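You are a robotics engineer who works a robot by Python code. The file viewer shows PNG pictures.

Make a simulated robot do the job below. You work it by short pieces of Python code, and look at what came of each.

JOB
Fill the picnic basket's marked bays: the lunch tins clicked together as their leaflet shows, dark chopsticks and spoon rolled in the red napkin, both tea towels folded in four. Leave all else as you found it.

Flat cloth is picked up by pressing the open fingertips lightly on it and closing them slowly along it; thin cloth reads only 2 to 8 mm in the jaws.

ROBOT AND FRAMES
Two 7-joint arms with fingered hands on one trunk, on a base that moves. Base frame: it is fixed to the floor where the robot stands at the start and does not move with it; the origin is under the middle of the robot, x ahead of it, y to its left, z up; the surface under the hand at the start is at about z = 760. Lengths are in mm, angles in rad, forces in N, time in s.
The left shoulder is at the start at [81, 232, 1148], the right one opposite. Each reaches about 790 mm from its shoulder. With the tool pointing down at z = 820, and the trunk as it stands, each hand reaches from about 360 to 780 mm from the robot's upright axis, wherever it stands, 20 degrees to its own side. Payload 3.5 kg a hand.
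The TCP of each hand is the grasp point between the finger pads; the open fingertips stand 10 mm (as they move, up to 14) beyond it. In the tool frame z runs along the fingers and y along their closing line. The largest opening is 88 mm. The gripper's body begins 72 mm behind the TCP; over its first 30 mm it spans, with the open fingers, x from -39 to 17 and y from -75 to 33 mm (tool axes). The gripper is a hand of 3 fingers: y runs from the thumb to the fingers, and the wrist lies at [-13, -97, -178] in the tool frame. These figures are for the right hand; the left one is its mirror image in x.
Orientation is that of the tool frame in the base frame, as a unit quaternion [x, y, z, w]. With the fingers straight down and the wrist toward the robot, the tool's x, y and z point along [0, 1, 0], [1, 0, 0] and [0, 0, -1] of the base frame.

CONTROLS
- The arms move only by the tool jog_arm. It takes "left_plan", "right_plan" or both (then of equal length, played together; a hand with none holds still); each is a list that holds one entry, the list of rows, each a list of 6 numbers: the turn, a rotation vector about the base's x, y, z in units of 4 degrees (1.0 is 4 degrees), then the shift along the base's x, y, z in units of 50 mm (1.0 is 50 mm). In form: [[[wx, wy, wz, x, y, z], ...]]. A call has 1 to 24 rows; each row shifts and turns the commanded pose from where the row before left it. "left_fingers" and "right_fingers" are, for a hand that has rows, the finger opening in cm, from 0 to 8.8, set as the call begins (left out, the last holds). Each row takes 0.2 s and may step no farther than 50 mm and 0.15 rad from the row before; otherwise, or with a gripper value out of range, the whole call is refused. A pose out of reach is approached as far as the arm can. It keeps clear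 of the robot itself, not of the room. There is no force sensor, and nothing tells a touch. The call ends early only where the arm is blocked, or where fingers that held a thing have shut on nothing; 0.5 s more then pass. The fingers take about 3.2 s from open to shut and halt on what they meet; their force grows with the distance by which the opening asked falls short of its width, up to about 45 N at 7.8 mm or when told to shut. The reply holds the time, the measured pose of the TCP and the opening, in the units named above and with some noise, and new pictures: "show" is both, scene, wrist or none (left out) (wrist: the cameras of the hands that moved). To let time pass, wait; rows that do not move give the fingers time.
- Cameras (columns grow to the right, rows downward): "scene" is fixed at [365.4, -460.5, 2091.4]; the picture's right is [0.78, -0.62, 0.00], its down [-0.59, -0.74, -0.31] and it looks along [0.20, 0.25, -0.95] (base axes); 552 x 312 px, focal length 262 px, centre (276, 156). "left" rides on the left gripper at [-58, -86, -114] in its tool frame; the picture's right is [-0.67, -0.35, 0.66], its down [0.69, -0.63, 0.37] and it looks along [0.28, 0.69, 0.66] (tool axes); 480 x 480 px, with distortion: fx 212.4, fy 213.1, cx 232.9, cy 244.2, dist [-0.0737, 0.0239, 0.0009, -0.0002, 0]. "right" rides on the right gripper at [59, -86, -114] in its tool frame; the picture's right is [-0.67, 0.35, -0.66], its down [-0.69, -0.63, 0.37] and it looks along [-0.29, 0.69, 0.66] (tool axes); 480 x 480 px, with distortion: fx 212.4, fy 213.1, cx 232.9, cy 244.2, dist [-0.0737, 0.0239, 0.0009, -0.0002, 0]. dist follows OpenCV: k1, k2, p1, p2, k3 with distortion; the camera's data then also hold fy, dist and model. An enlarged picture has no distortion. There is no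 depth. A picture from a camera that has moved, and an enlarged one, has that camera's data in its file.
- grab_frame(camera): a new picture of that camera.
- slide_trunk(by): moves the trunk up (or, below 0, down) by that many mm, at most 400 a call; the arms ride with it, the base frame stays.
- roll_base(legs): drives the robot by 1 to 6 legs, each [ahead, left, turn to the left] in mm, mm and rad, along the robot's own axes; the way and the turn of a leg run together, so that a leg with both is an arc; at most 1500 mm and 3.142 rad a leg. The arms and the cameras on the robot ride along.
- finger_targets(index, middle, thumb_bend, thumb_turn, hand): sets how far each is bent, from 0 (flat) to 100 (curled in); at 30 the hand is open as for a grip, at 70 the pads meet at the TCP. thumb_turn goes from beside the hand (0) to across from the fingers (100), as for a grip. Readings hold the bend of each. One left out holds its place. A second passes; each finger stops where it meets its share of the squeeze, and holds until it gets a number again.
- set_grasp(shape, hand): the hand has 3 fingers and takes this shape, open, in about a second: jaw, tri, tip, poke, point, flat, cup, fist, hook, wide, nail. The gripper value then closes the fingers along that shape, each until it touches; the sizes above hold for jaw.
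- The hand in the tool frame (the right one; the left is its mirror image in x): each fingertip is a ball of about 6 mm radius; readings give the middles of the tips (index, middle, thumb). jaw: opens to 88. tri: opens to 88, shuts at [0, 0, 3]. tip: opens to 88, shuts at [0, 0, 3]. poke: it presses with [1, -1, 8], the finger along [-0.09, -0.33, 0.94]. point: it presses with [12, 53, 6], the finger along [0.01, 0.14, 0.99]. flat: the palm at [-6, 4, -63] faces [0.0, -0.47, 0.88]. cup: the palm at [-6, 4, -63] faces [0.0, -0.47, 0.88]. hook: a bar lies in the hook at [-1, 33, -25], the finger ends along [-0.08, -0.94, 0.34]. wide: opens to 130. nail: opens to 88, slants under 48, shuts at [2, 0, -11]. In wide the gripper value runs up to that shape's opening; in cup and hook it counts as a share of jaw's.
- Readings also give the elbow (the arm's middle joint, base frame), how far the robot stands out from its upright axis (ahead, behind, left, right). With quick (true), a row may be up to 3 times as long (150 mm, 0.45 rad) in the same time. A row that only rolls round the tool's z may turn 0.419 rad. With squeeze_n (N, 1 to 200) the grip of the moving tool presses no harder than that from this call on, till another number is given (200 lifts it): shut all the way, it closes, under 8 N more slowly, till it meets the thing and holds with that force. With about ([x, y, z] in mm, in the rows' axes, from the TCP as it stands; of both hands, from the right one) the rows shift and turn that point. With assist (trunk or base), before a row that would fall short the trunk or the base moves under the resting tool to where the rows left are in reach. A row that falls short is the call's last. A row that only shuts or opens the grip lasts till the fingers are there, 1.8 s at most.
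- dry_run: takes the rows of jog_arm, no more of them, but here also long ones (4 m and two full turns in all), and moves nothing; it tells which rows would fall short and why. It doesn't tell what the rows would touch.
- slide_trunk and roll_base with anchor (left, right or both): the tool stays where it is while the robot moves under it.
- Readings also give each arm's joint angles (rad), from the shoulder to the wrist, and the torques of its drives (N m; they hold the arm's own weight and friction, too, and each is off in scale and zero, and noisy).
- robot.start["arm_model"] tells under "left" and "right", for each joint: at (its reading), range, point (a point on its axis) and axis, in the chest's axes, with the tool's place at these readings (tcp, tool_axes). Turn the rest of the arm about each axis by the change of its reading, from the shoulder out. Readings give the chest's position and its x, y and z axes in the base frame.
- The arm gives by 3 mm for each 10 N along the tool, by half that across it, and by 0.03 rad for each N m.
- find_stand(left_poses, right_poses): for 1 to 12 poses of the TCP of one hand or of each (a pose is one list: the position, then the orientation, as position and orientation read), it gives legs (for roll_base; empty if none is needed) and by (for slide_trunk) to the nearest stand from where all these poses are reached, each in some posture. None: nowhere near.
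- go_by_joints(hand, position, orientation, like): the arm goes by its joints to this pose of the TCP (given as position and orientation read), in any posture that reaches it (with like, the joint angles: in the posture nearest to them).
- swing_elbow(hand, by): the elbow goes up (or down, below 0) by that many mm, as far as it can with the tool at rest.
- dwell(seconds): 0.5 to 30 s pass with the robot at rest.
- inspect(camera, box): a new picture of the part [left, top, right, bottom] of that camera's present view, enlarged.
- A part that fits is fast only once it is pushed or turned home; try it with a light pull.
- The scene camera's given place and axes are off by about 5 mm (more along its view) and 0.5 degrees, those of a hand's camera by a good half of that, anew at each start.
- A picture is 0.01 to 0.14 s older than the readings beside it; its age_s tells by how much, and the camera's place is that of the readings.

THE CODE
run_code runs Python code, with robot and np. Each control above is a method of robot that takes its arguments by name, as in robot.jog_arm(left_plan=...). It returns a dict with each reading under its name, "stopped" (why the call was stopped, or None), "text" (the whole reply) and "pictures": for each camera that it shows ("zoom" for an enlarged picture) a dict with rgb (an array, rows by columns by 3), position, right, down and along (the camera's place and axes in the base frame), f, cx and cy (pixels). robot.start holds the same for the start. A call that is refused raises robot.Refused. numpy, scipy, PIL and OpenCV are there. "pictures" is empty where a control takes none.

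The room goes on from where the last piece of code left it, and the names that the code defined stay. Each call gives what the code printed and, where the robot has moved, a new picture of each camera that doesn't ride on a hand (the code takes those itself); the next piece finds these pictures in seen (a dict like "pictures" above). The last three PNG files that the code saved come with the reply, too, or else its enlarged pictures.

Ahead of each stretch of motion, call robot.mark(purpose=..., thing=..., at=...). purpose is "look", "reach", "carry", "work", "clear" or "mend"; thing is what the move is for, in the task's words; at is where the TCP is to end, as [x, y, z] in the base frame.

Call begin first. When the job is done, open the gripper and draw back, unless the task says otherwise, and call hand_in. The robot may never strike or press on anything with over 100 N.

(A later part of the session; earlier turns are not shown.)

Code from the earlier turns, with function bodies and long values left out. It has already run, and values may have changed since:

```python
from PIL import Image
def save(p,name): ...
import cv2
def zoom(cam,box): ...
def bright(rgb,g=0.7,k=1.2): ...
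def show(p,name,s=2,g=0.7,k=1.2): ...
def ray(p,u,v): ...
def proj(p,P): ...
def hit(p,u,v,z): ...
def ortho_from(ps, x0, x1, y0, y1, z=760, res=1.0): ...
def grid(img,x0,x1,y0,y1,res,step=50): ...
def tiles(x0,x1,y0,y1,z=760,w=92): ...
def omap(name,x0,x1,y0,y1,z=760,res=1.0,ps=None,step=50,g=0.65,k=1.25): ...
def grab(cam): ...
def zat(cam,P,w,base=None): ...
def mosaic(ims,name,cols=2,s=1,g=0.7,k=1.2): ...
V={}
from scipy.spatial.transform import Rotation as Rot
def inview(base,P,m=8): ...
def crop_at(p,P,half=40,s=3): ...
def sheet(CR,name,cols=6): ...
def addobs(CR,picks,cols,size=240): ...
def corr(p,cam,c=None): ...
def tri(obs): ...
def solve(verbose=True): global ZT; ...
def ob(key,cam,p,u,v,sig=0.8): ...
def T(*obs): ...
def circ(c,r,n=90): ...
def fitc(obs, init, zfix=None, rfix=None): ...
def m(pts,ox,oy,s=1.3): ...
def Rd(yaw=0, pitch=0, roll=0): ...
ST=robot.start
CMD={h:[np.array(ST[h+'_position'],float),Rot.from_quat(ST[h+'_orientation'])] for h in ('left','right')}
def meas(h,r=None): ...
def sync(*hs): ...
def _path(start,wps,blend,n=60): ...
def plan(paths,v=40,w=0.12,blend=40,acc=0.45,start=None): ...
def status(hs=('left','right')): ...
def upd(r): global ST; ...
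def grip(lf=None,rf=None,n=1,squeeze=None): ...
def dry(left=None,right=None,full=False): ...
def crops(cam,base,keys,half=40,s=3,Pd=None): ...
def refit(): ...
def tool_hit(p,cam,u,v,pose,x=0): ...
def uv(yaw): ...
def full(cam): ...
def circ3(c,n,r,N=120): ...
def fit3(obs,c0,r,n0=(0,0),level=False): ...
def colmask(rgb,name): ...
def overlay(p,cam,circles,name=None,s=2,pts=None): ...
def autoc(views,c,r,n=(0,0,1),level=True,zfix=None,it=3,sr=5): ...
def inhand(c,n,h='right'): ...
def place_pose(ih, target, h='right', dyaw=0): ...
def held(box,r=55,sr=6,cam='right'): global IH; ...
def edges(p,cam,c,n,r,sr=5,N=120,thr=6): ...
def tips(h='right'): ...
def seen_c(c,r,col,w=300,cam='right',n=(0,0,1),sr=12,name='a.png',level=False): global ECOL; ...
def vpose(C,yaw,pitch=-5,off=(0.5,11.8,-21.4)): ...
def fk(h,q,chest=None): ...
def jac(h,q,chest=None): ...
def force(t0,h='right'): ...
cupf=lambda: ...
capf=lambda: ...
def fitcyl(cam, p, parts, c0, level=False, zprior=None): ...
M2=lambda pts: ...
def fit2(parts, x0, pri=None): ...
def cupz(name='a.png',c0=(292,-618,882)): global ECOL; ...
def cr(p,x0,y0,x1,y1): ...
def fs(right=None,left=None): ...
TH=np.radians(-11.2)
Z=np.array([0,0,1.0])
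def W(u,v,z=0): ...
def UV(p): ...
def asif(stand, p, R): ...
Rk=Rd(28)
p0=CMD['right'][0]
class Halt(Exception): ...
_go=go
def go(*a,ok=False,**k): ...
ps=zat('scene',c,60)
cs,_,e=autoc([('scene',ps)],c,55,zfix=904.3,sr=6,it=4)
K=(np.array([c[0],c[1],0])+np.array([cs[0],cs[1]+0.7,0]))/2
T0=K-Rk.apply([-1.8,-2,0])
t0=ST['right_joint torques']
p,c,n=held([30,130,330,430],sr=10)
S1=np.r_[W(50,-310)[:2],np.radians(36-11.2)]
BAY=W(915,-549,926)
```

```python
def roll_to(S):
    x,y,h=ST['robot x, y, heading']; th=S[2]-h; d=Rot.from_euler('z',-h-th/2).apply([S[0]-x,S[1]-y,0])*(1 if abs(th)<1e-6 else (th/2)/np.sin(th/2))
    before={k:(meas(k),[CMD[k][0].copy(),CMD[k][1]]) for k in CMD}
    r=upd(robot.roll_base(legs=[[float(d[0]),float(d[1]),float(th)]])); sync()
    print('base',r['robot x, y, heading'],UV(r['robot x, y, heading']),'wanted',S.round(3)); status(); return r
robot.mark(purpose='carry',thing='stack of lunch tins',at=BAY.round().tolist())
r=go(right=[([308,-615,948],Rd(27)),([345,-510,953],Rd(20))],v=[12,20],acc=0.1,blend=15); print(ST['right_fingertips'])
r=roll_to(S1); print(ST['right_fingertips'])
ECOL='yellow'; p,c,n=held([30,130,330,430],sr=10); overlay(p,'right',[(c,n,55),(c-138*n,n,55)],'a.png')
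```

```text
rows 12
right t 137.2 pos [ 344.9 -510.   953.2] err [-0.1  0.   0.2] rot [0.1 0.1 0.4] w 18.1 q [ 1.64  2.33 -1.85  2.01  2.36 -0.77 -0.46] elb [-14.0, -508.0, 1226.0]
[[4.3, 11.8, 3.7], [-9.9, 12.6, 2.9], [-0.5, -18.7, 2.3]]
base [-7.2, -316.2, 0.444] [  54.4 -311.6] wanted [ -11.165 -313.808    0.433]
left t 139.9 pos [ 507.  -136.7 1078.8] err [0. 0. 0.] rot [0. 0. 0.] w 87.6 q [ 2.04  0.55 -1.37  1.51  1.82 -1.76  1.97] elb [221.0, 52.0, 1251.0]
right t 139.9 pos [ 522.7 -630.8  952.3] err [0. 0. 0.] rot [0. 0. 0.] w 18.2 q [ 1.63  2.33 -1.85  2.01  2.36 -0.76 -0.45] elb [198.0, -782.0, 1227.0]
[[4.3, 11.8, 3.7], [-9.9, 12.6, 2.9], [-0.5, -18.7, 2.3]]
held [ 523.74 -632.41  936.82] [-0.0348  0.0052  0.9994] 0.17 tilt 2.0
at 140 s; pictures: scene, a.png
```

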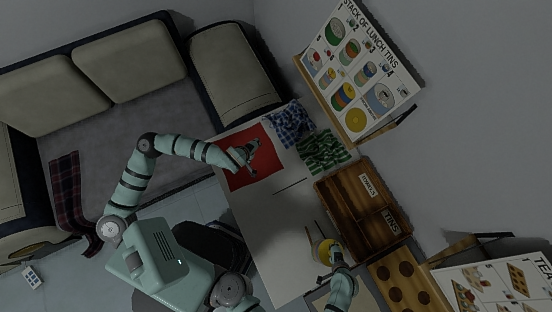

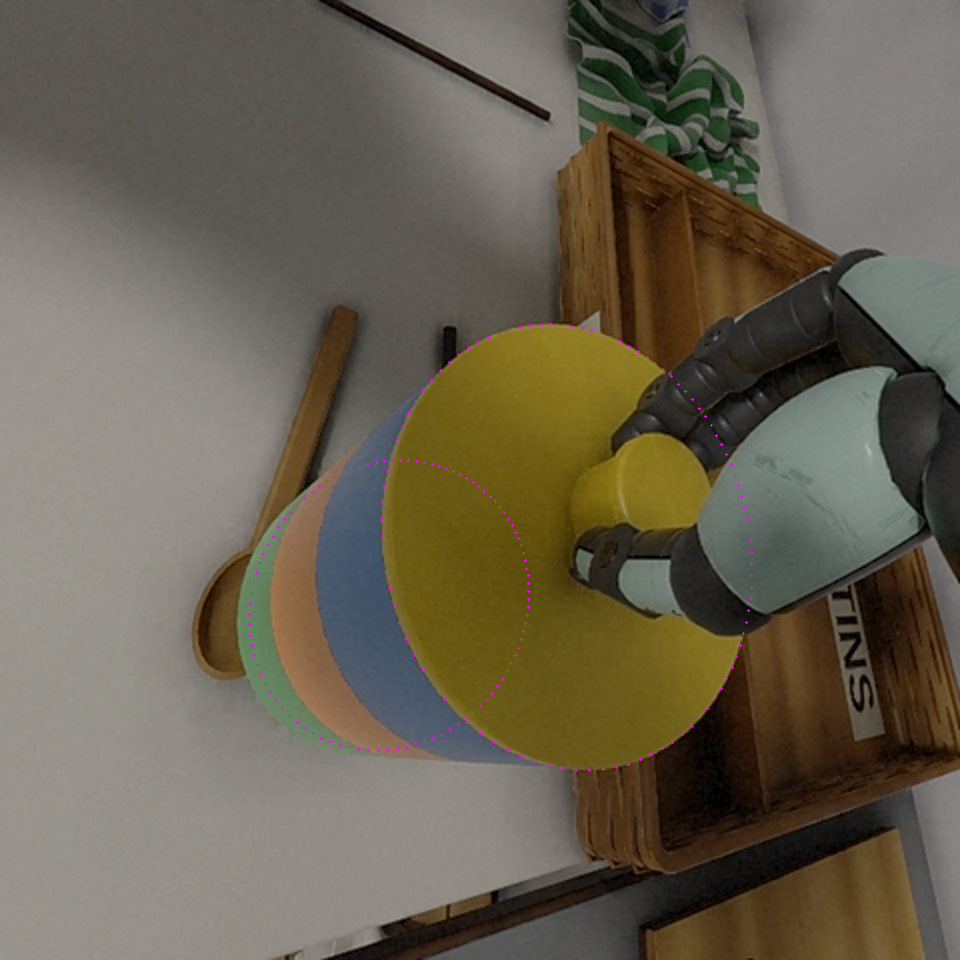

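```python
ps=zat('scene',c,60); cs,_,e=autoc([('scene',ps)],c,55,zfix=c[2]-0.5,sr=8,it=4); print(cs,e)
BAY=W(920,-549,0)
w=[(W(645,-520,995),Rd(38)),(W(800,-540,1000),Rd(15)),(BAY+[0,0,997],Rd(0)),(BAY+[0,0,945],)]
r=dry(right=w+[(BAY+[0,0,920],)])
if 'every row' in r['text'] and np.hypot(*(cs-c)[:2])<6:
    r=go(right=w,v=[18,25,22,12],acc=0.12,blend=[25,60,18],w=0.08); print(ST['right_fingertips'])
    p,c,n=held([30,130,330,430],sr=10); print(UV(c)); show(grab('right'),'a.png'); show(zat('scene',c-60*Z,90),'b.png')
```

```text
[ 523.64 -633.69  936.32] 0.24
every row is in reach
right fingertips at the last pose, as now bent (base frame): [[807.0, -711.0, 917.0], [808.0, -726.0, 917.0], [776.0, -717.0, 918.0]]
rows 21
right t 148.4 pos [ 794.4 -716.3  945.5] err [-1.4  0.9  0.5] rot [0.  0.  0.2] w 17.5 q [ 1.37  1.46 -1.57  0.64  2.36 -0.89  0.06] elb [413.0, -667.0, 1162.0]
[[4.3, 11.8, 3.7], [-9.9, 12.6, 2.9], [-0.5, -18.7, 2.3]]
held [ 793.73 -719.11  929.02] [-0.0172  0.0203  0.9996] 0.19 tilt 1.6
[ 918.3 -551.2]
at 150 s; pictures: scene, a.png, b.png
```

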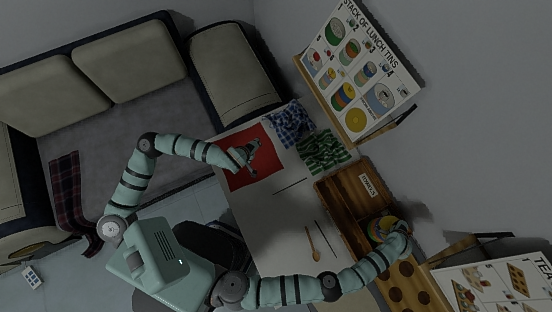

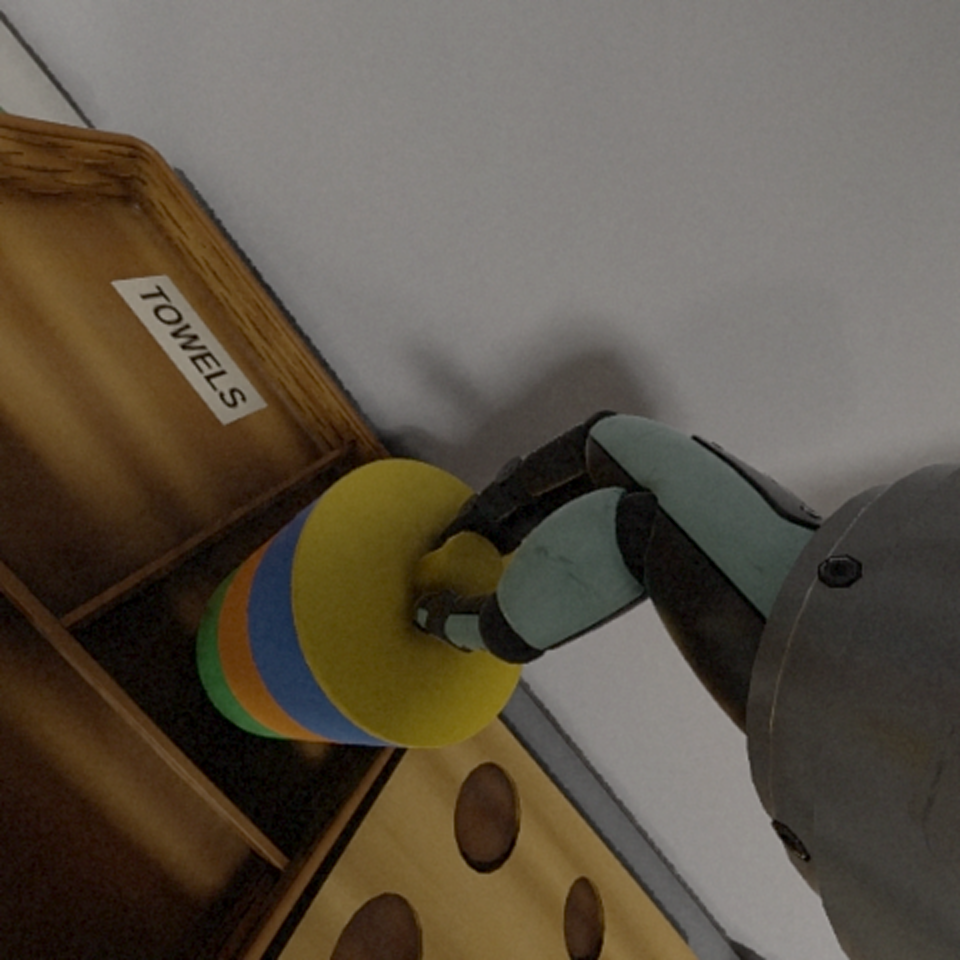

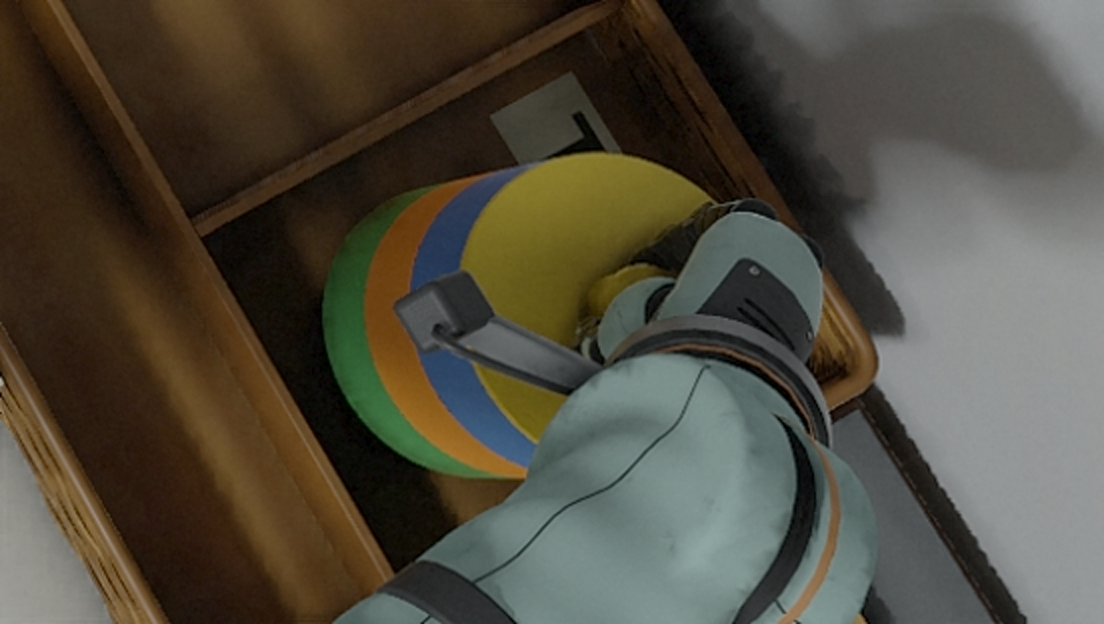

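```python
t0=ST['right_joint torques']
p0=CMD['right'][0]+W(1,1.5,0)
r=go(right=[([p0[0],p0[1],930],),([p0[0],p0[1],923],)],v=[7,3]); print(force(t0))
p,c,n=held([30,130,330,430],sr=8); print(UV(c))
robot.mark(purpose='clear',thing='stack of lunch tins',at=W(830,-520,965).round().tolist())
r=go(right=[([p0[0],p0[1],962],)],rf=50,pre=4,v=15)
c,n=seen_c(c,55,'yellow',w=260,sr=8,level=True); print(UV(c))
psC=[corr(p,'scene') for p in tiles(440,720,-720,-240)]
im=ortho_from(psC,440,720,-720,-240,z=764,res=0.4); Image.fromarray(grid(bright(im),440,720,-720,-240,0.4,50)).save('b.png')
```

```text
rows 5
right t 151.8 pos [ 795.5 -714.5  926. ] err [-1.6  1.5  3. ] rot [ 0.  -0.2  0.2] w 17.5 q [ 1.32  1.43 -1.55  0.61  2.38 -0.86  0.03] elb [416.0, -664.0, 1150.0]
[-3.5  0.  -3.3]
held [ 794.74 -717.69  910.29] [-0.0211  0.0156  0.9997] 0.23 tilt 1.4
[ 919.  -549.7]
rows 8
right t 155.4 pos [ 795.8 -713.9  962.1] err [-1.3  2.1  0.1] rot [0.  0.  0.2] w 49.7 q [ 1.39  1.46 -1.54  0.61  2.34 -0.95  0.08] elb [414.0, -665.0, 1166.0]
yellow [ 794.56 -717.38  910.8 ] [-0.  0.  1.] 0.32 tilt 0.0
[ 918.8 -549.4]
at 155 s; pictures: scene, a.png, b.png
```

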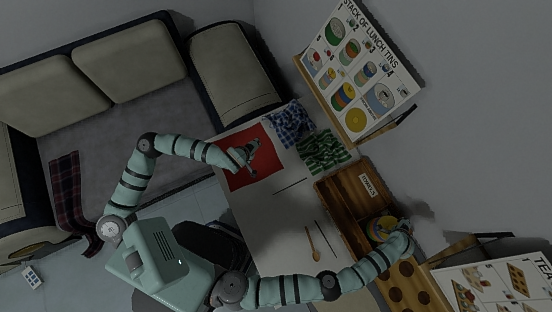

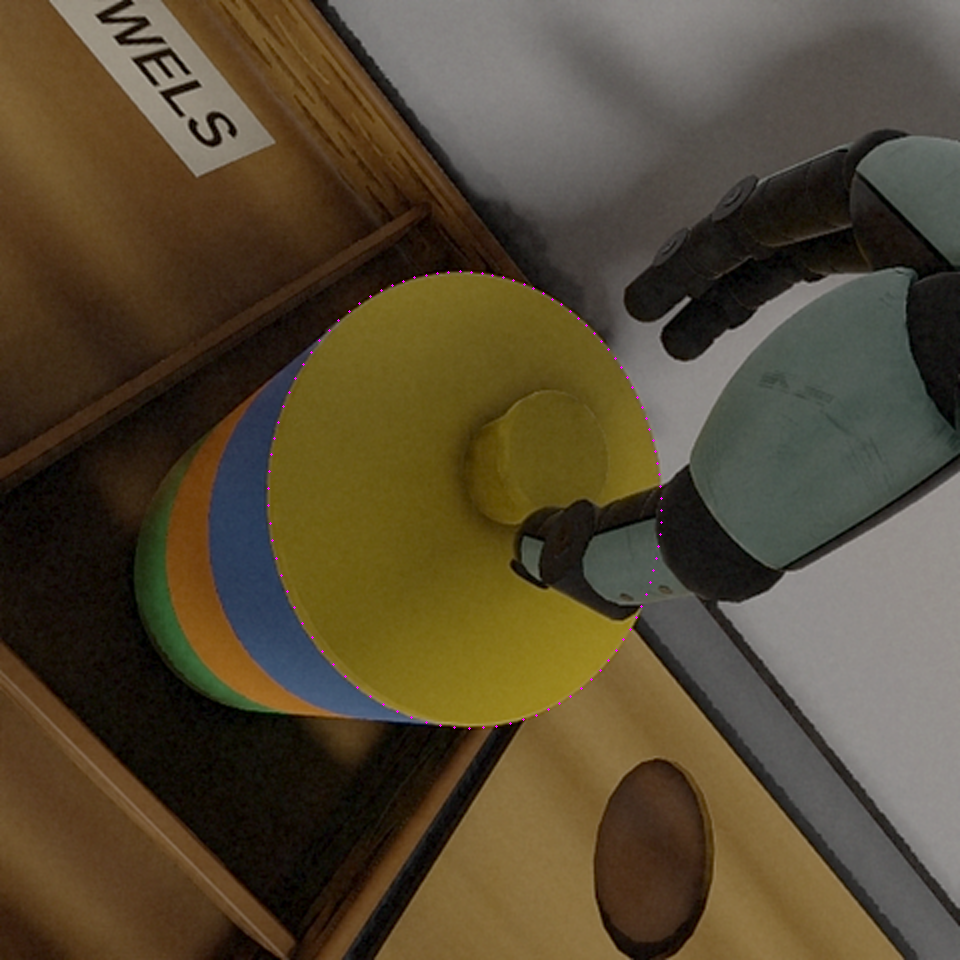

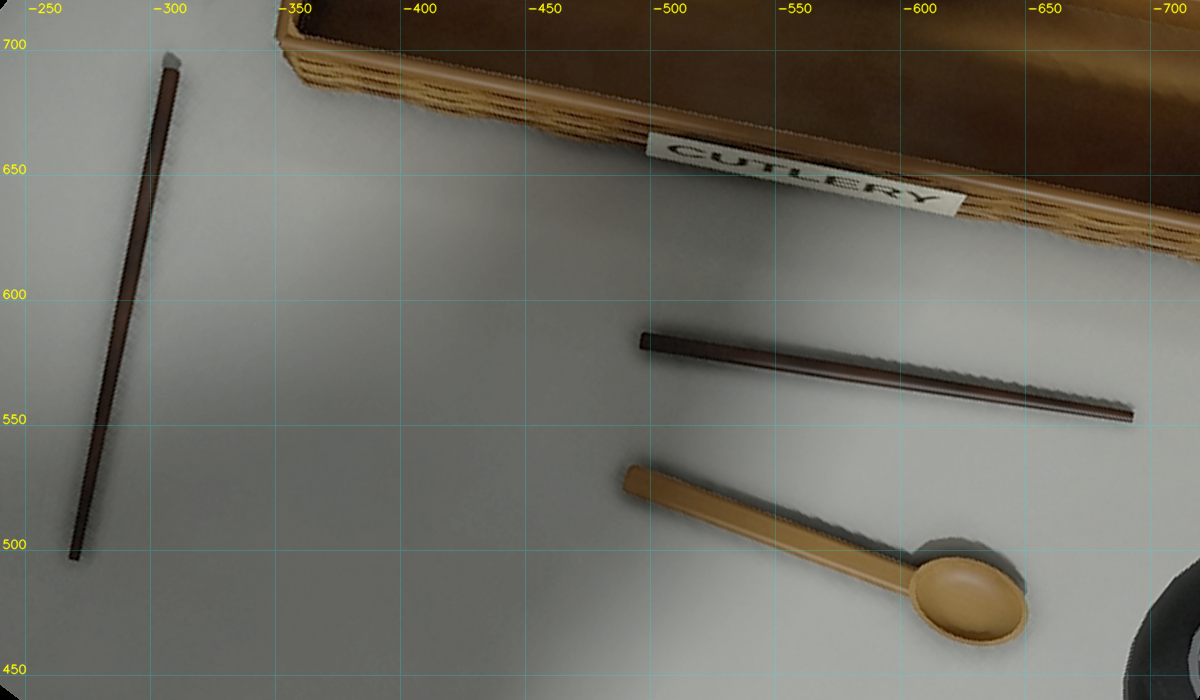

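```python
status(); print(ST['robot x, y, heading'])
def px(u,v,x1=720,y1=-240,res=0.4): return np.array([x1-v*res,y1-u*res,0])
CH1=(px(171,69),px(74,560)); CH2=(px(641,341),px(1133,416)); SP=(px(626,477),px(1026,617))
for n_,(a,b) in (('ch1',CH1),('ch2',CH2),('sp',SP)):
    d=b-a; print(n_,a,b,UV(a),UV(b),'len',np.linalg.norm(d).round(1),'dir',np.degrees(np.arctan2(d[1],d[0])).round(1))
g1=CH1[0]+(CH1[1]-CH1[0])*0.44; g2=CH2[0]+(CH2[1]-CH2[0])*0.44; g3=SP[0]+(SP[1]-SP[0])*0.55
def sd(**k):
    import io,contextlib
    with contextlib.redirect_stdout(io.StringIO()): r=dry(**k)
    t=r['text']; 
    for h in ('right fingertips','left fingertips'): t=t.split(h)[0]
    return t.strip().replace('; with assist the robot looks for a place from which the rows are in reach','')[:330]
print('S1 ch1',sd(right=[(W(800,-480,960),Rd(20)),(g1+[0,0,850],Rd(78)),(g1+[0,0,755],),(g1+[0,0,830],),(W(437,75,800),Rd(-11)),(W(437,75,757),)]))
print('S1 ch2',sd(right=[(W(780,-520,960),Rd(-5)),(g2+[0,0,850],Rd(-8)),(g2+[0,0,755],),(g2+[0,0,830],),(W(437,75,800),Rd(-11)),(W(437,75,757),)]))
for ub,vb in ((0,-100),(10,-80),(20,-60)):
    S=np.r_[W(ub,vb)[:2],TH]; A=lambda p,y,pi=0:asif(S,p,Rd(y,pi))
    print(ub,vb)
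    print(' R cutlery',sd(right=[A(W(550,-300,900),20),A(W(437,80,800),-11),A(W(437,80,757),-11),A(g2+[0,0,850],-8),A(g2+[0,0,755],-8),A(W(437,80,830),-11),A(g3+[0,0,755],-19)]))
    print(' R napkin',sd(right=[A(W(550,-300,900),0),A(W(375,-40,766),-11),A(W(480,-40,790),-11),A(W(645,-45,766),-11),A(W(450,-45,940),-11,-10),A(W(290,-45,790),-11,-20)]))
    print(' L napkin',sd(left=[A(W(480,150,900),-11),A(W(375,215,766),-11),A(W(480,215,790),-11),A(W(645,215,766),-11),A(W(450,215,940),-11,-10),A(W(290,215,790),-11,-20)]))
```

```text
left t 155.4 pos [ 506.2 -135.2 1079.1] err [-0.8  1.5  0.3] rot [-0.2 -0.   0.2] w 87.6 q [ 2.04  0.55 -1.37  1.52  1.82 -1.76  1.98] elb [220.9, 52.0, 1251.0]
right t 155.4 pos [ 795.8 -713.9  962.1] err [-1.3  2.1  0.1] rot [0.  0.  0.2] w 49.7 q [ 1.39  1.46 -1.54  0.61  2.34 -0.95  0.08] elb [414.0, -665.0, 1166.0]
[-7.2, -316.1, 0.444]
ch1 [ 692.4 -308.4    0. ] [ 496.  -269.6    0. ] [ 739.1 -168. ] [ 538.9 -168.1] len 200.2 dir 168.8
ch2 [ 583.6 -496.4    0. ] [ 553.6 -693.2    0. ] [ 668.9 -373.6] [ 677.7 -572.5] len 199.1 dir -98.7
sp [ 529.2 -490.4    0. ] [ 473.2 -650.4    0. ] [ 614.4 -378.3] [ 590.5 -546.1] len 169.5 dir -109.3
S1 ch1 every row is in reach
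S1 ch2 every row is in reach
0 -100
 R cutlery every row is in reach
 R napkin every row is in reach
 L napkin every row is in reach
10 -80
 R cutlery every row is in reach
 R napkin every row is in reach
 L napkin every row is in reach
20 -60
 R cutlery every row is in reach
 R napkin every row is in reach
 L napkin left hand would fall short: row 6 (row 6: joint 4 at its end (1 is at the shoulder); short by 44.0 mm and 0.035 rad; another posture of the arm reaches the last pose)
at 155 s; pictures: scene
```

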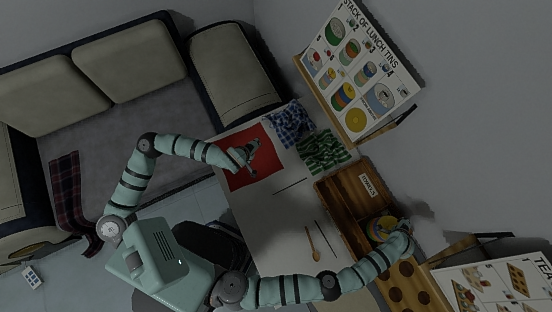

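```python
robot.mark(purpose='reach',thing='dark chopstick',at=(g2+[0,0,760]).round().tolist())
r=upd(robot.set_grasp(shape='nail',hand='right')); print(r['right_fingertips'],r['right_bend'],r['right_grip_width'])
r=go(right=[(W(800,-520,955),Rd(-4)),(g2+[0,0,850],Rd(-8.7)),(g2+[0,0,790],)],rf=17,v=[30,30,16],blend=[70,35],acc=0.25,post=1)
print(r['right_fingertips'],r['right_bend'],tips())
def line_overlay(p,cam,segs,name,s=2,pts=()):
    q=corr(p,cam); a=cv2.resize(bright(p['rgb']),None,fx=s,fy=s,interpolation=cv2.INTER_CUBIC)
    for A_,B_ in segs:
        for t in np.linspace(0,1,60):
            u,v=proj(q,A_+(B_-A_)*t); cv2.circle(a,(int(round((u+.5)*s-.5)),int(round((v+.5)*s-.5))),1,(255,0,255),-1)
    for P_ in pts:
        u,v=proj(q,np.array(P_,float)); cv2.drawMarker(a,(int(round((u+.5)*s-.5)),int(round((v+.5)*s-.5))),(0,255,255),cv2.MARKER_CROSS,12,1)
    Image.fromarray(a).save(name)
V['c2']=p=zat('right',g2+[0,0,772],170); line_overlay(p,'right',[(CH2[0]+762.5*Z,CH2[1]+761.3*Z)],'a.png',pts=list(tips())+[g2+762*Z])
```

```text
[[0.0, 48.7, 1.8], [-7.3, -2.8, -38.5], [-0.4, -50.0, 0.8]] [31.0, 91.0, 34.0, 97.0] 82.2
rows 17
right t 160.5 pos [ 569.2 -581.5  790.7] err [-1.2  1.5  0.7] rot [-0.1  0.2  0.1] w 17.1 q [ 1.28  1.75 -1.89  2.05  0.65 -0.87  2.18] elb [350.0, -730.0, 1186.0]
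[[1.5, 14.8, -10.5], [-6.8, -3.0, -40.2], [2.2, -14.7, -11.0]] [72.0, 93.0, 50.0, 100.0] [[ 584.1 -582.2  801.2]
 [ 565.3 -587.7  830.9]
 [ 555.  -577.1  801.7]]
at 161 s; pictures: scene, a.png
```

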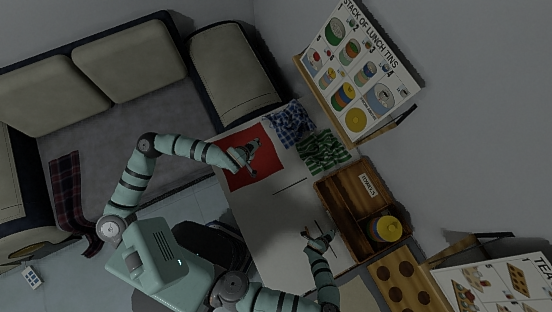

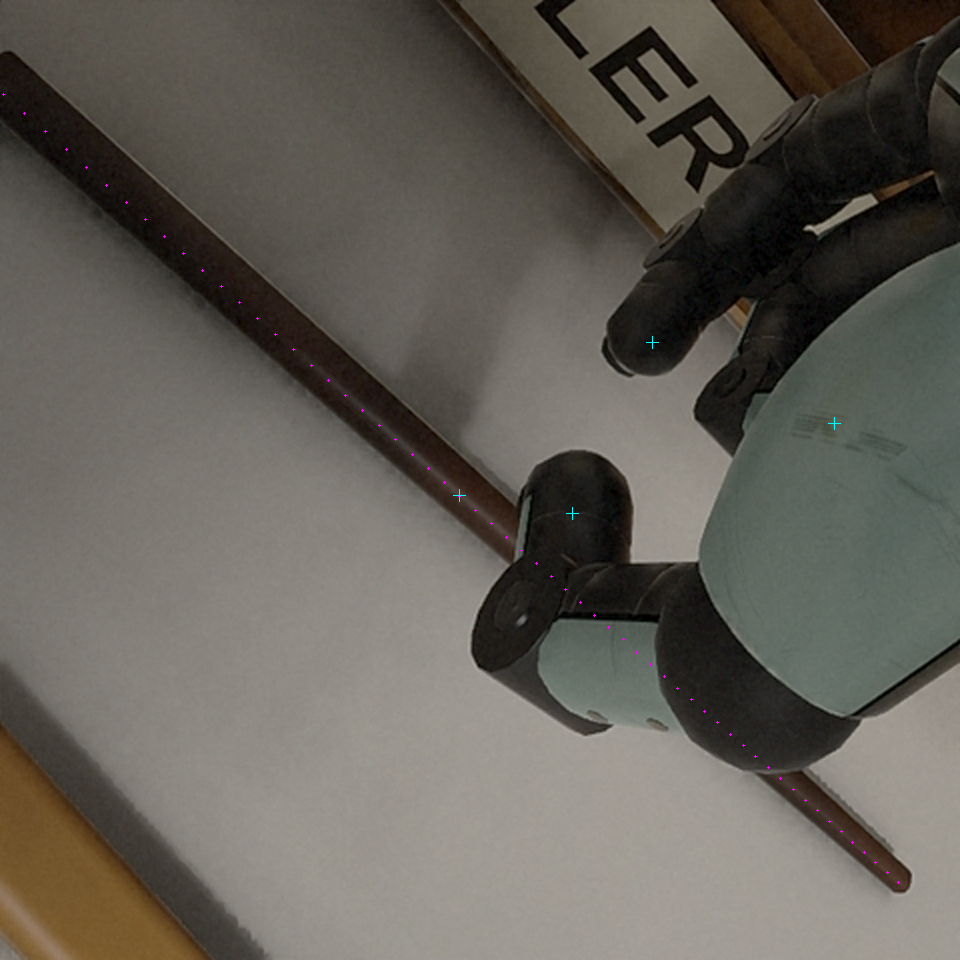

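```python
G=g2+[2.2,-2.0,0]
r=go(right=[(G+[0,0,759],)],v=12); t0=ST['right_joint torques']
r=go(right=[(G+[0,0,752.5],)],v=3); print(force(t0),tips())
p=zat('right',g2+[0,0,765],100); line_overlay(p,'right',[],'a.png',pts=list(tips()))
```

```text
rows 4
right t 161.7 pos [ 571.7 -583.4  759.7] err [-0.9  1.6  0.7] rot [-0.1  0.2  0.1] w 17.1 q [ 1.2   1.67 -1.89  1.98  0.56 -0.85  2.27] elb [364.0, -721.0, 1168.0]
rows 3
right t 162.7 pos [ 571.9 -583.4  755.1] err [-0.7  1.6  2.6] rot [-0.2  0.   0.1] w 17.6 q [ 1.19  1.66 -1.88  1.96  0.54 -0.84  2.28] elb [367.0, -720.0, 1164.0]
[-2.8 -1.  -1.2] [[ 586.  -584.3  765.9]
 [ 567.9 -589.6  795.3]
 [ 557.7 -579.   766.1]]
at 163 s; pictures: scene, a.png
```

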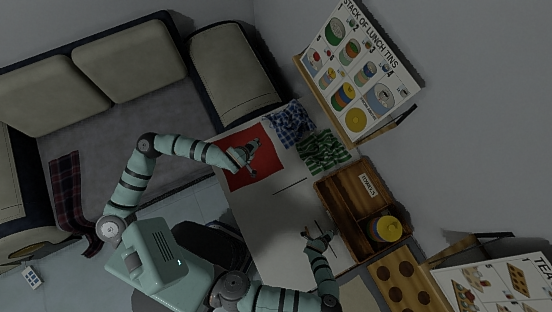

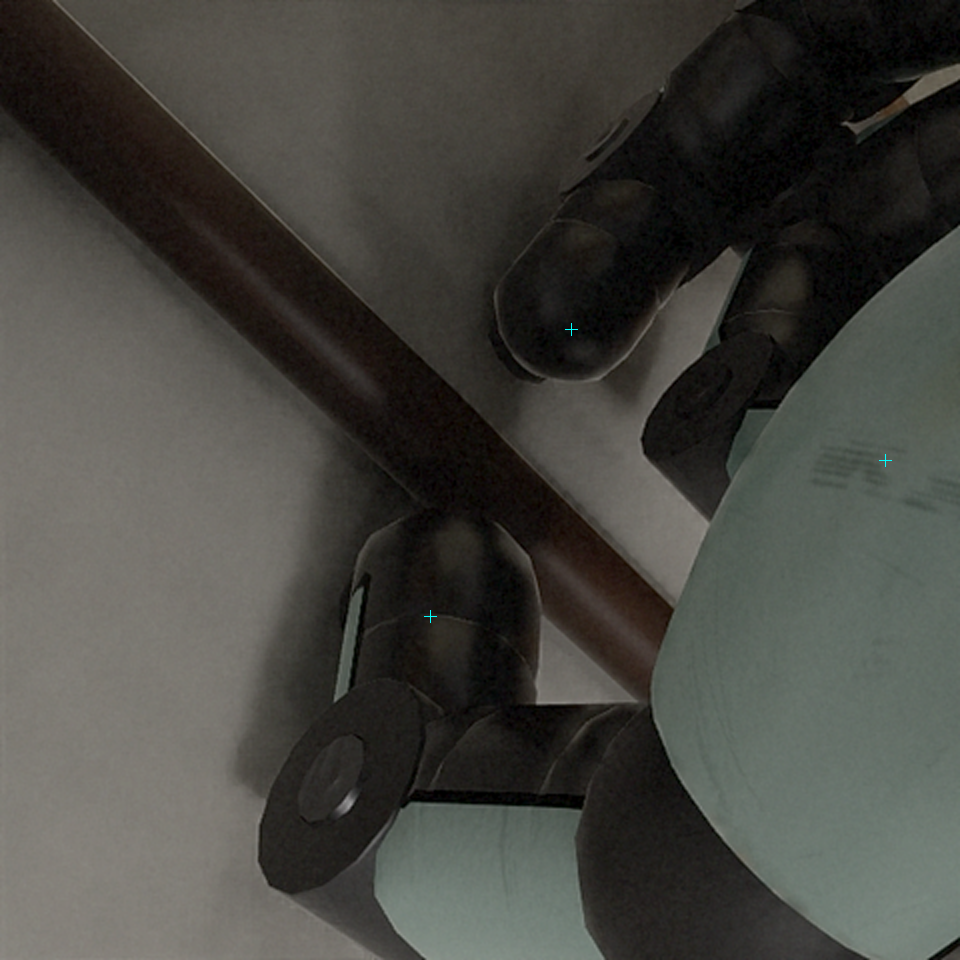

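```python
r=grip(rf=0,squeeze=5)
robot.mark(purpose='carry',thing='dark chopstick',at=W(424,80,760).round().tolist())
r=go(right=[(G+[0,0,790],)],v=8); print(r['right_fingertips'])
p=zat('right',g2+[0,0,795],240); line_overlay(p,'right',[],'a.png',pts=list(tips()))
show(zat('scene',g2+[0,0,795],70),'b.png')
```

```text
right t 164.2 pos [ 571.8 -584.5  754.3] err [-0.8  0.5  1.8] rot [-0.2  0.   0.1] w 5.0 q [ 1.18  1.66 -1.88  1.96  0.54 -0.84  2.28] elb [366.0, -720.0, 1164.0]
  tips [[4.5, 5.5, -10.7], [-7.3, -3.1, -43.2], [2.5, -8.1, -12.0]] bend [75.0, 96.0, 50.0, 100.0]
rows 5
right t 165.7 pos [ 572.1 -584.   790.5] err [-0.5  1.   0.5] rot [-0.2  0.   0.1] w 3.8 q [ 1.25  1.75 -1.86  2.04  0.66 -0.86  2.16] elb [349.0, -730.0, 1185.0]
[[4.5, 5.5, -10.7], [-7.0, -3.2, -47.2], [2.5, -8.1, -12.0]]
at 166 s; pictures: scene, a.png, b.png
```

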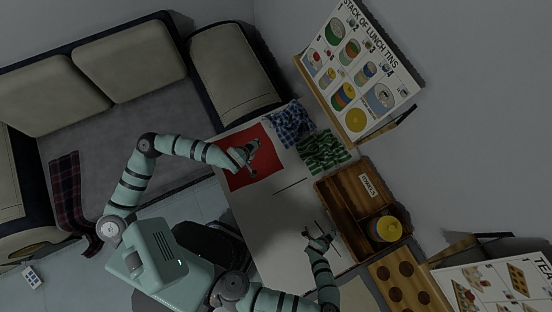

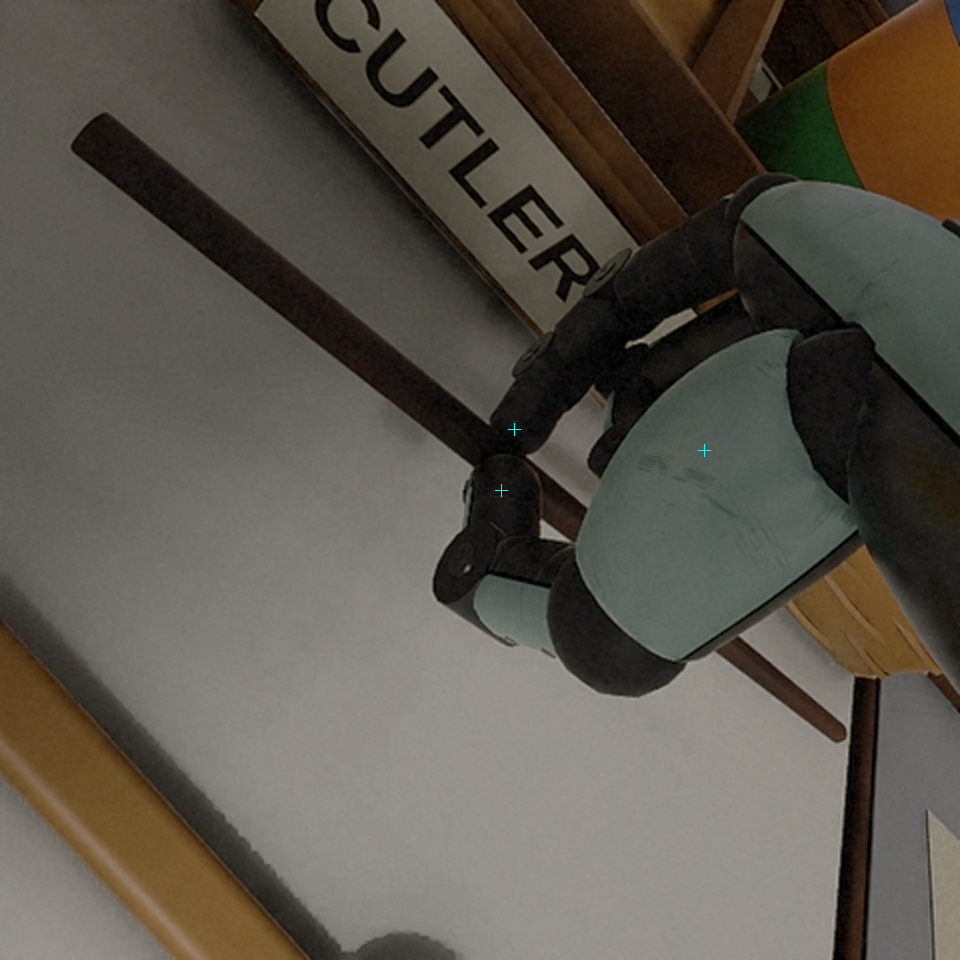

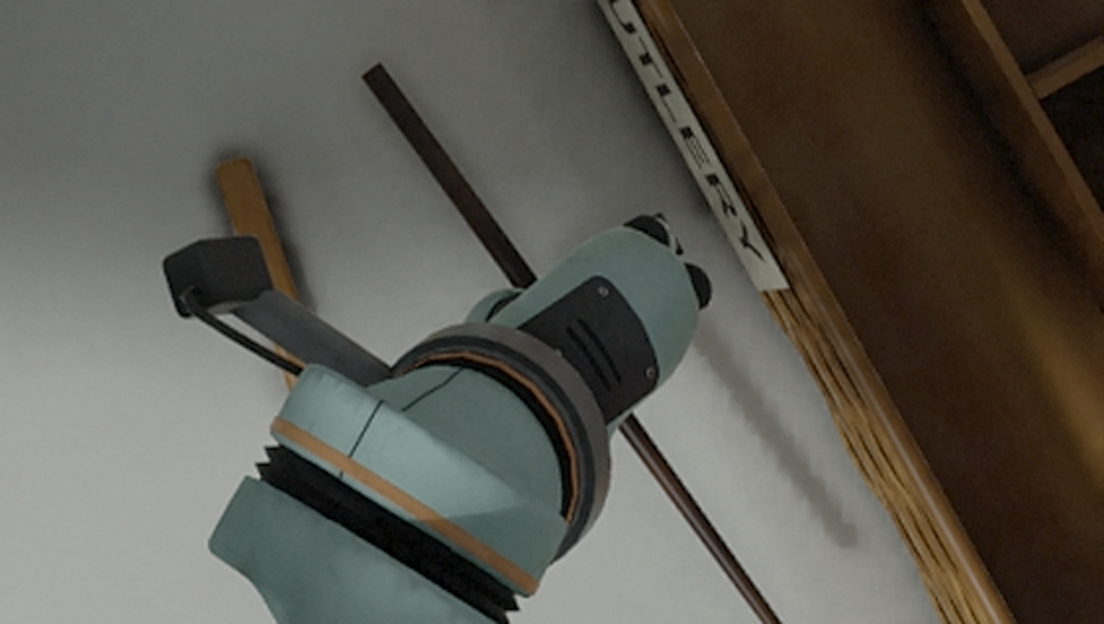

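```python
def ends(p,cam,pts,z): 
    q=corr(p,cam); return [hit(q,u,v,z) for u,v in M2(pts)]
ps=zat('scene',g2+[0,0,795],70)
a=T(('right',p,M2([(88,130)])[0]),('scene',ps,M2([(372,72)])[0])); b=ends(ps,'scene',[(765,620)],800)[0]; mid=tips()[[0,2]].mean(0)
dang=np.degrees(np.arctan2(*(a-b)[1::-1]))-(90-11.2); print(a,b.round(1),mid,'stick is off v by',dang)
yaw=-8.7-dang; print(yaw)
for v in (93,85,78):
    w=[(G+W(-40,60,815),),(W(450,v-50,812),Rd(yaw)),(W(427,v,785),),(W(427,v,758.5),)]
    s=sd(right=w); print(v,s)
    if s.startswith('every'): break
```

```text
[ 576.1 -495.7  800.3] [ 564.9 -687.2  800. ] [ 571.35 -580.3   801.85] stick is off v by 7.858813933898844
-16.558813933898843
93 right hand would fall short: row 4 (row 4: the arm would meet the robot's body; short by 14.0 mm and 0.0 rad; the last pose is in reach with the trunk moved by -100.0 mm)
85 every row is in reach
at 166 s; pictures: scene, 455_zoom.png
```

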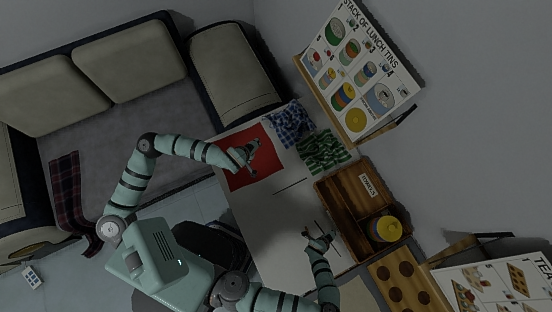

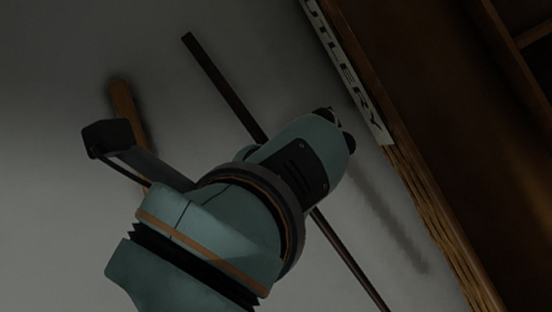

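```python
w=[(G+W(-40,60,815),),(W(450,30,812),Rd(yaw)),(W(428,83,785),),(W(428,83,758),)]
r=go(right=w,v=[25,42,20,8],blend=[40,60,15],acc=0.25); print(r['right_fingertips'],tips())
p=zat('right',W(428,75,765),260); line_overlay(p,'right',[(W(428,-25,765),W(428,175,765))],'a.png',pts=list(tips()))
```

```text
rows 23
right t 171.4 pos [434.9  -0.5 757.9] err [-1.1  1.2 -0.1] rot [-0.1  0.2  0.3] w 2.1 q [ 1.56 -0.15 -1.65  0.71  1.52 -1.75  2.62] elb [324.0, -253.0, 1047.0]
[[3.7, 5.8, -9.5], [-7.3, -1.1, -48.6], [1.6, -9.4, -10.8]] [[441.5   1.5 767.4]
 [432.   -7.1 806.5]
 [426.4   3.7 768.7]]
at 171 s; pictures: scene, a.png
```

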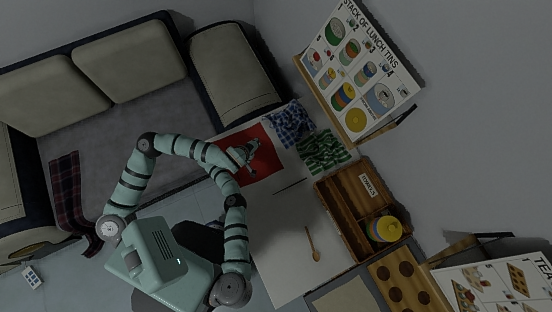

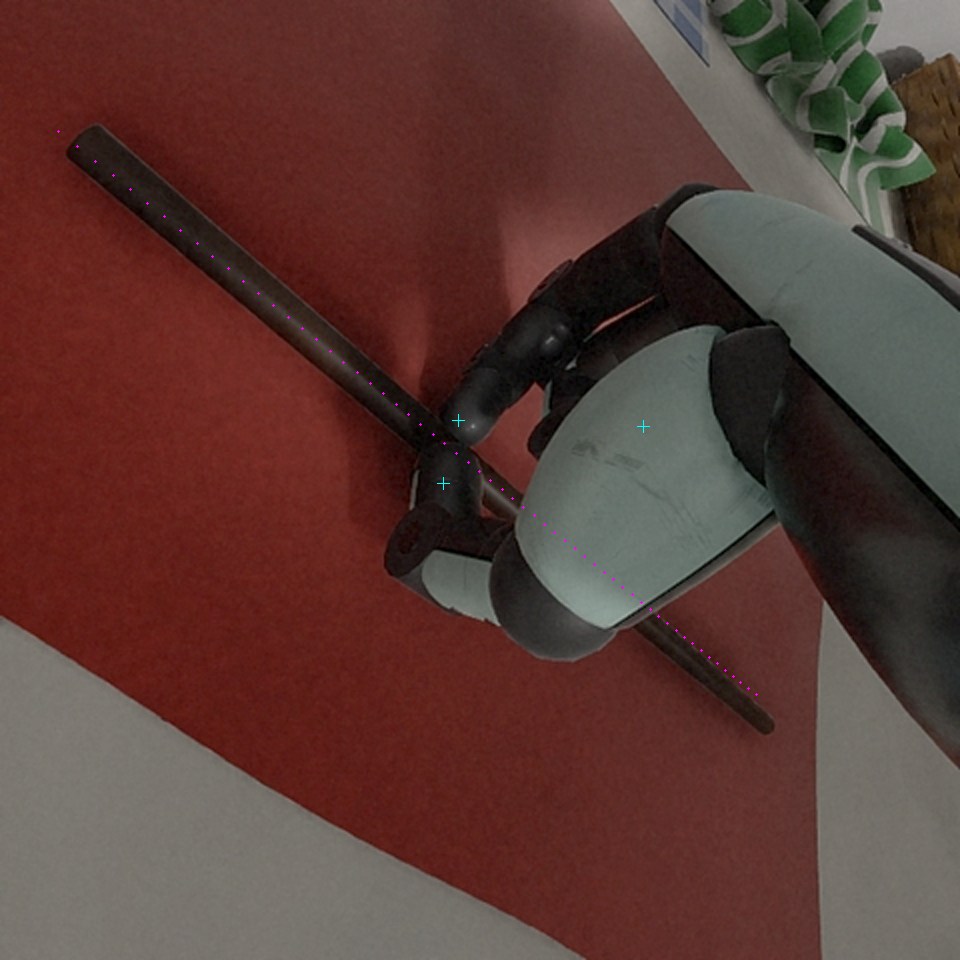

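```python
robot.mark(purpose='clear',thing='dark chopstick',at=W(430,80,800).round().tolist())
r=go(right=[(W(428,83,785),)],rf=17,pre=3,v=12,quiet=True)
robot.mark(purpose='reach',thing='second dark chopstick',at=(g1+[0,0,755]).round().tolist())
r=go(right=[(W(470,30,830),Rd(0)),(g1+[0,0,825],Rd(78.8)),(g1+[0,0,785],)],v=[30,35,16],blend=[35,30],w=0.13)
V['c1']=p=zat('right',g1+[0,0,772],170); line_overlay(p,'right',[(CH1[0]+763.2*Z,CH1[1]+762*Z)],'a.png',pts=list(tips())+[g1+763*Z]); print(tips())
```

```text
rows 17
right t 178.4 pos [ 605.3 -289.6  784.5] err [-0.7  1.7 -0.5] rot [-0.2  0.1 -0.2] w 16.9 q [ 1.33  1.13 -1.58  1.47  2.11 -0.54 -0.46] elb [451.0, -592.0, 1107.0]
[[ 606.3 -273.9  795.2]
 [ 612.1 -293.7  824.4]
 [ 601.3 -304.4  795.1]]
at 178 s; pictures: scene, a.png
```

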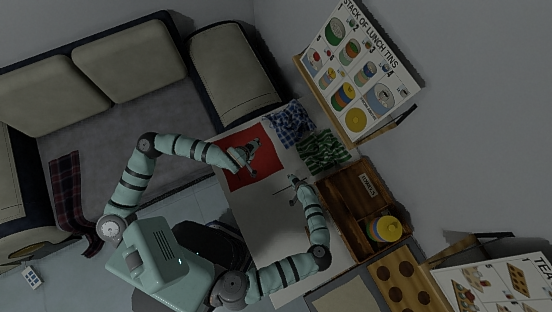

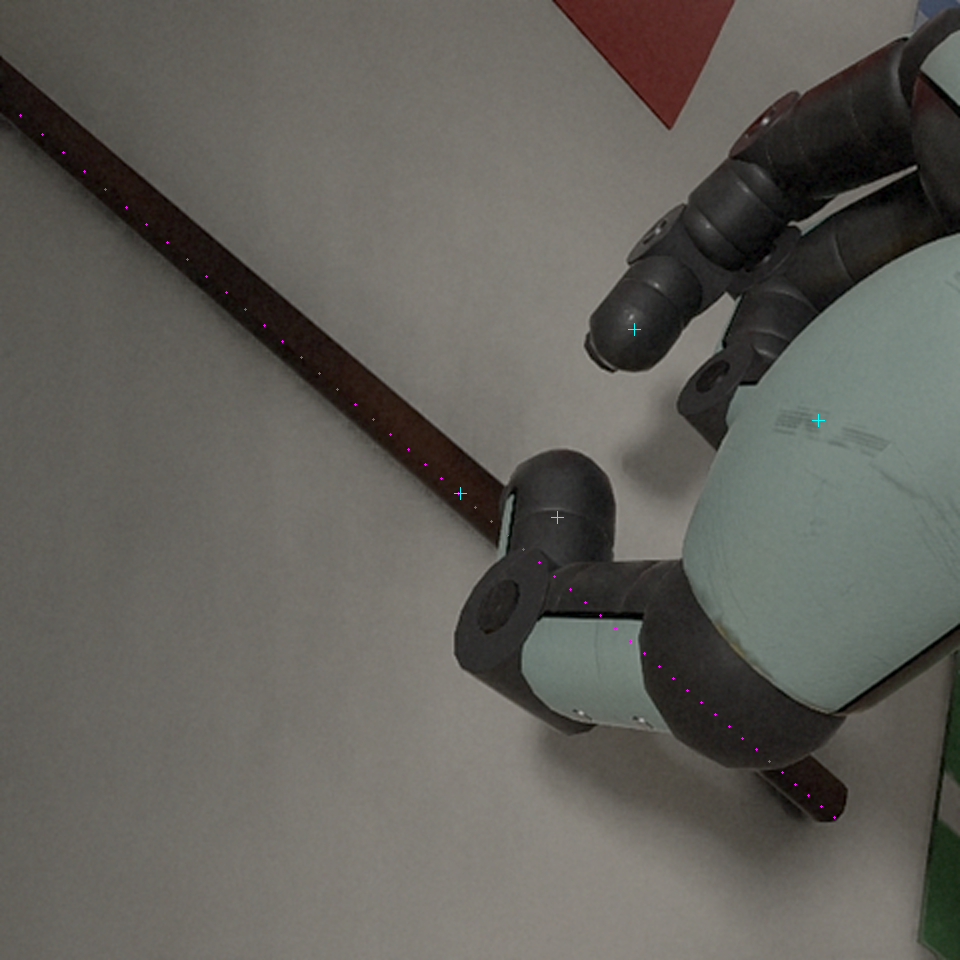

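```python
G=g1+[3,0,0]
r=go(right=[(G+[0,0,760],),(G+[0,0,753.6],)],v=[12,3])
r=grip(rf=0,squeeze=5)
robot.mark(purpose='carry',thing='second dark chopstick',at=W(452,65,758).round().tolist())
r=go(right=[(G+[0,0,792],)],v=8); print(r['right_fingertips'])
p=zat('right',g1+[0,0,800],300); line_overlay(p,'right',[],'a.png',pts=list(tips()))
ps=zat('scene',g1+[0,0,800],70); show(ps,'b.png')
```

```text
rows 6
right t 179.9 pos [ 608.4 -289.7  755.3] err [-0.6  1.6  1.7] rot [-0.1  0.1 -0.3] w 17.5 q [ 1.27  1.07 -1.57  1.39  2.15 -0.51 -0.56] elb [451.0, -583.0, 1086.0]
right t 181.4 pos [ 607.9 -289.9  754.9] err [-1.1  1.4  1.3] rot [-0.1  0.1 -0.2] w 3.6 q [ 1.27  1.07 -1.57  1.39  2.15 -0.51 -0.56] elb [451.0, -583.0, 1086.0]
  tips [[3.4, 6.4, -11.4], [-7.6, -3.1, -43.8], [2.0, -8.4, -11.9]] bend [75.0, 97.0, 50.0, 100.0]
rows 6
right t 183.1 pos [ 608.1 -289.8  792.4] err [-0.9  1.5  0.4] rot [-0.2  0.1 -0.2] w 2.8 q [ 1.34  1.14 -1.58  1.48  2.13 -0.56 -0.46] elb [451.0, -593.0, 1111.0]
[[3.4, 6.4, -11.4], [-6.8, -2.7, -46.9], [2.0, -8.4, -11.9]]
at 183 s; pictures: scene, a.png, b.png
```

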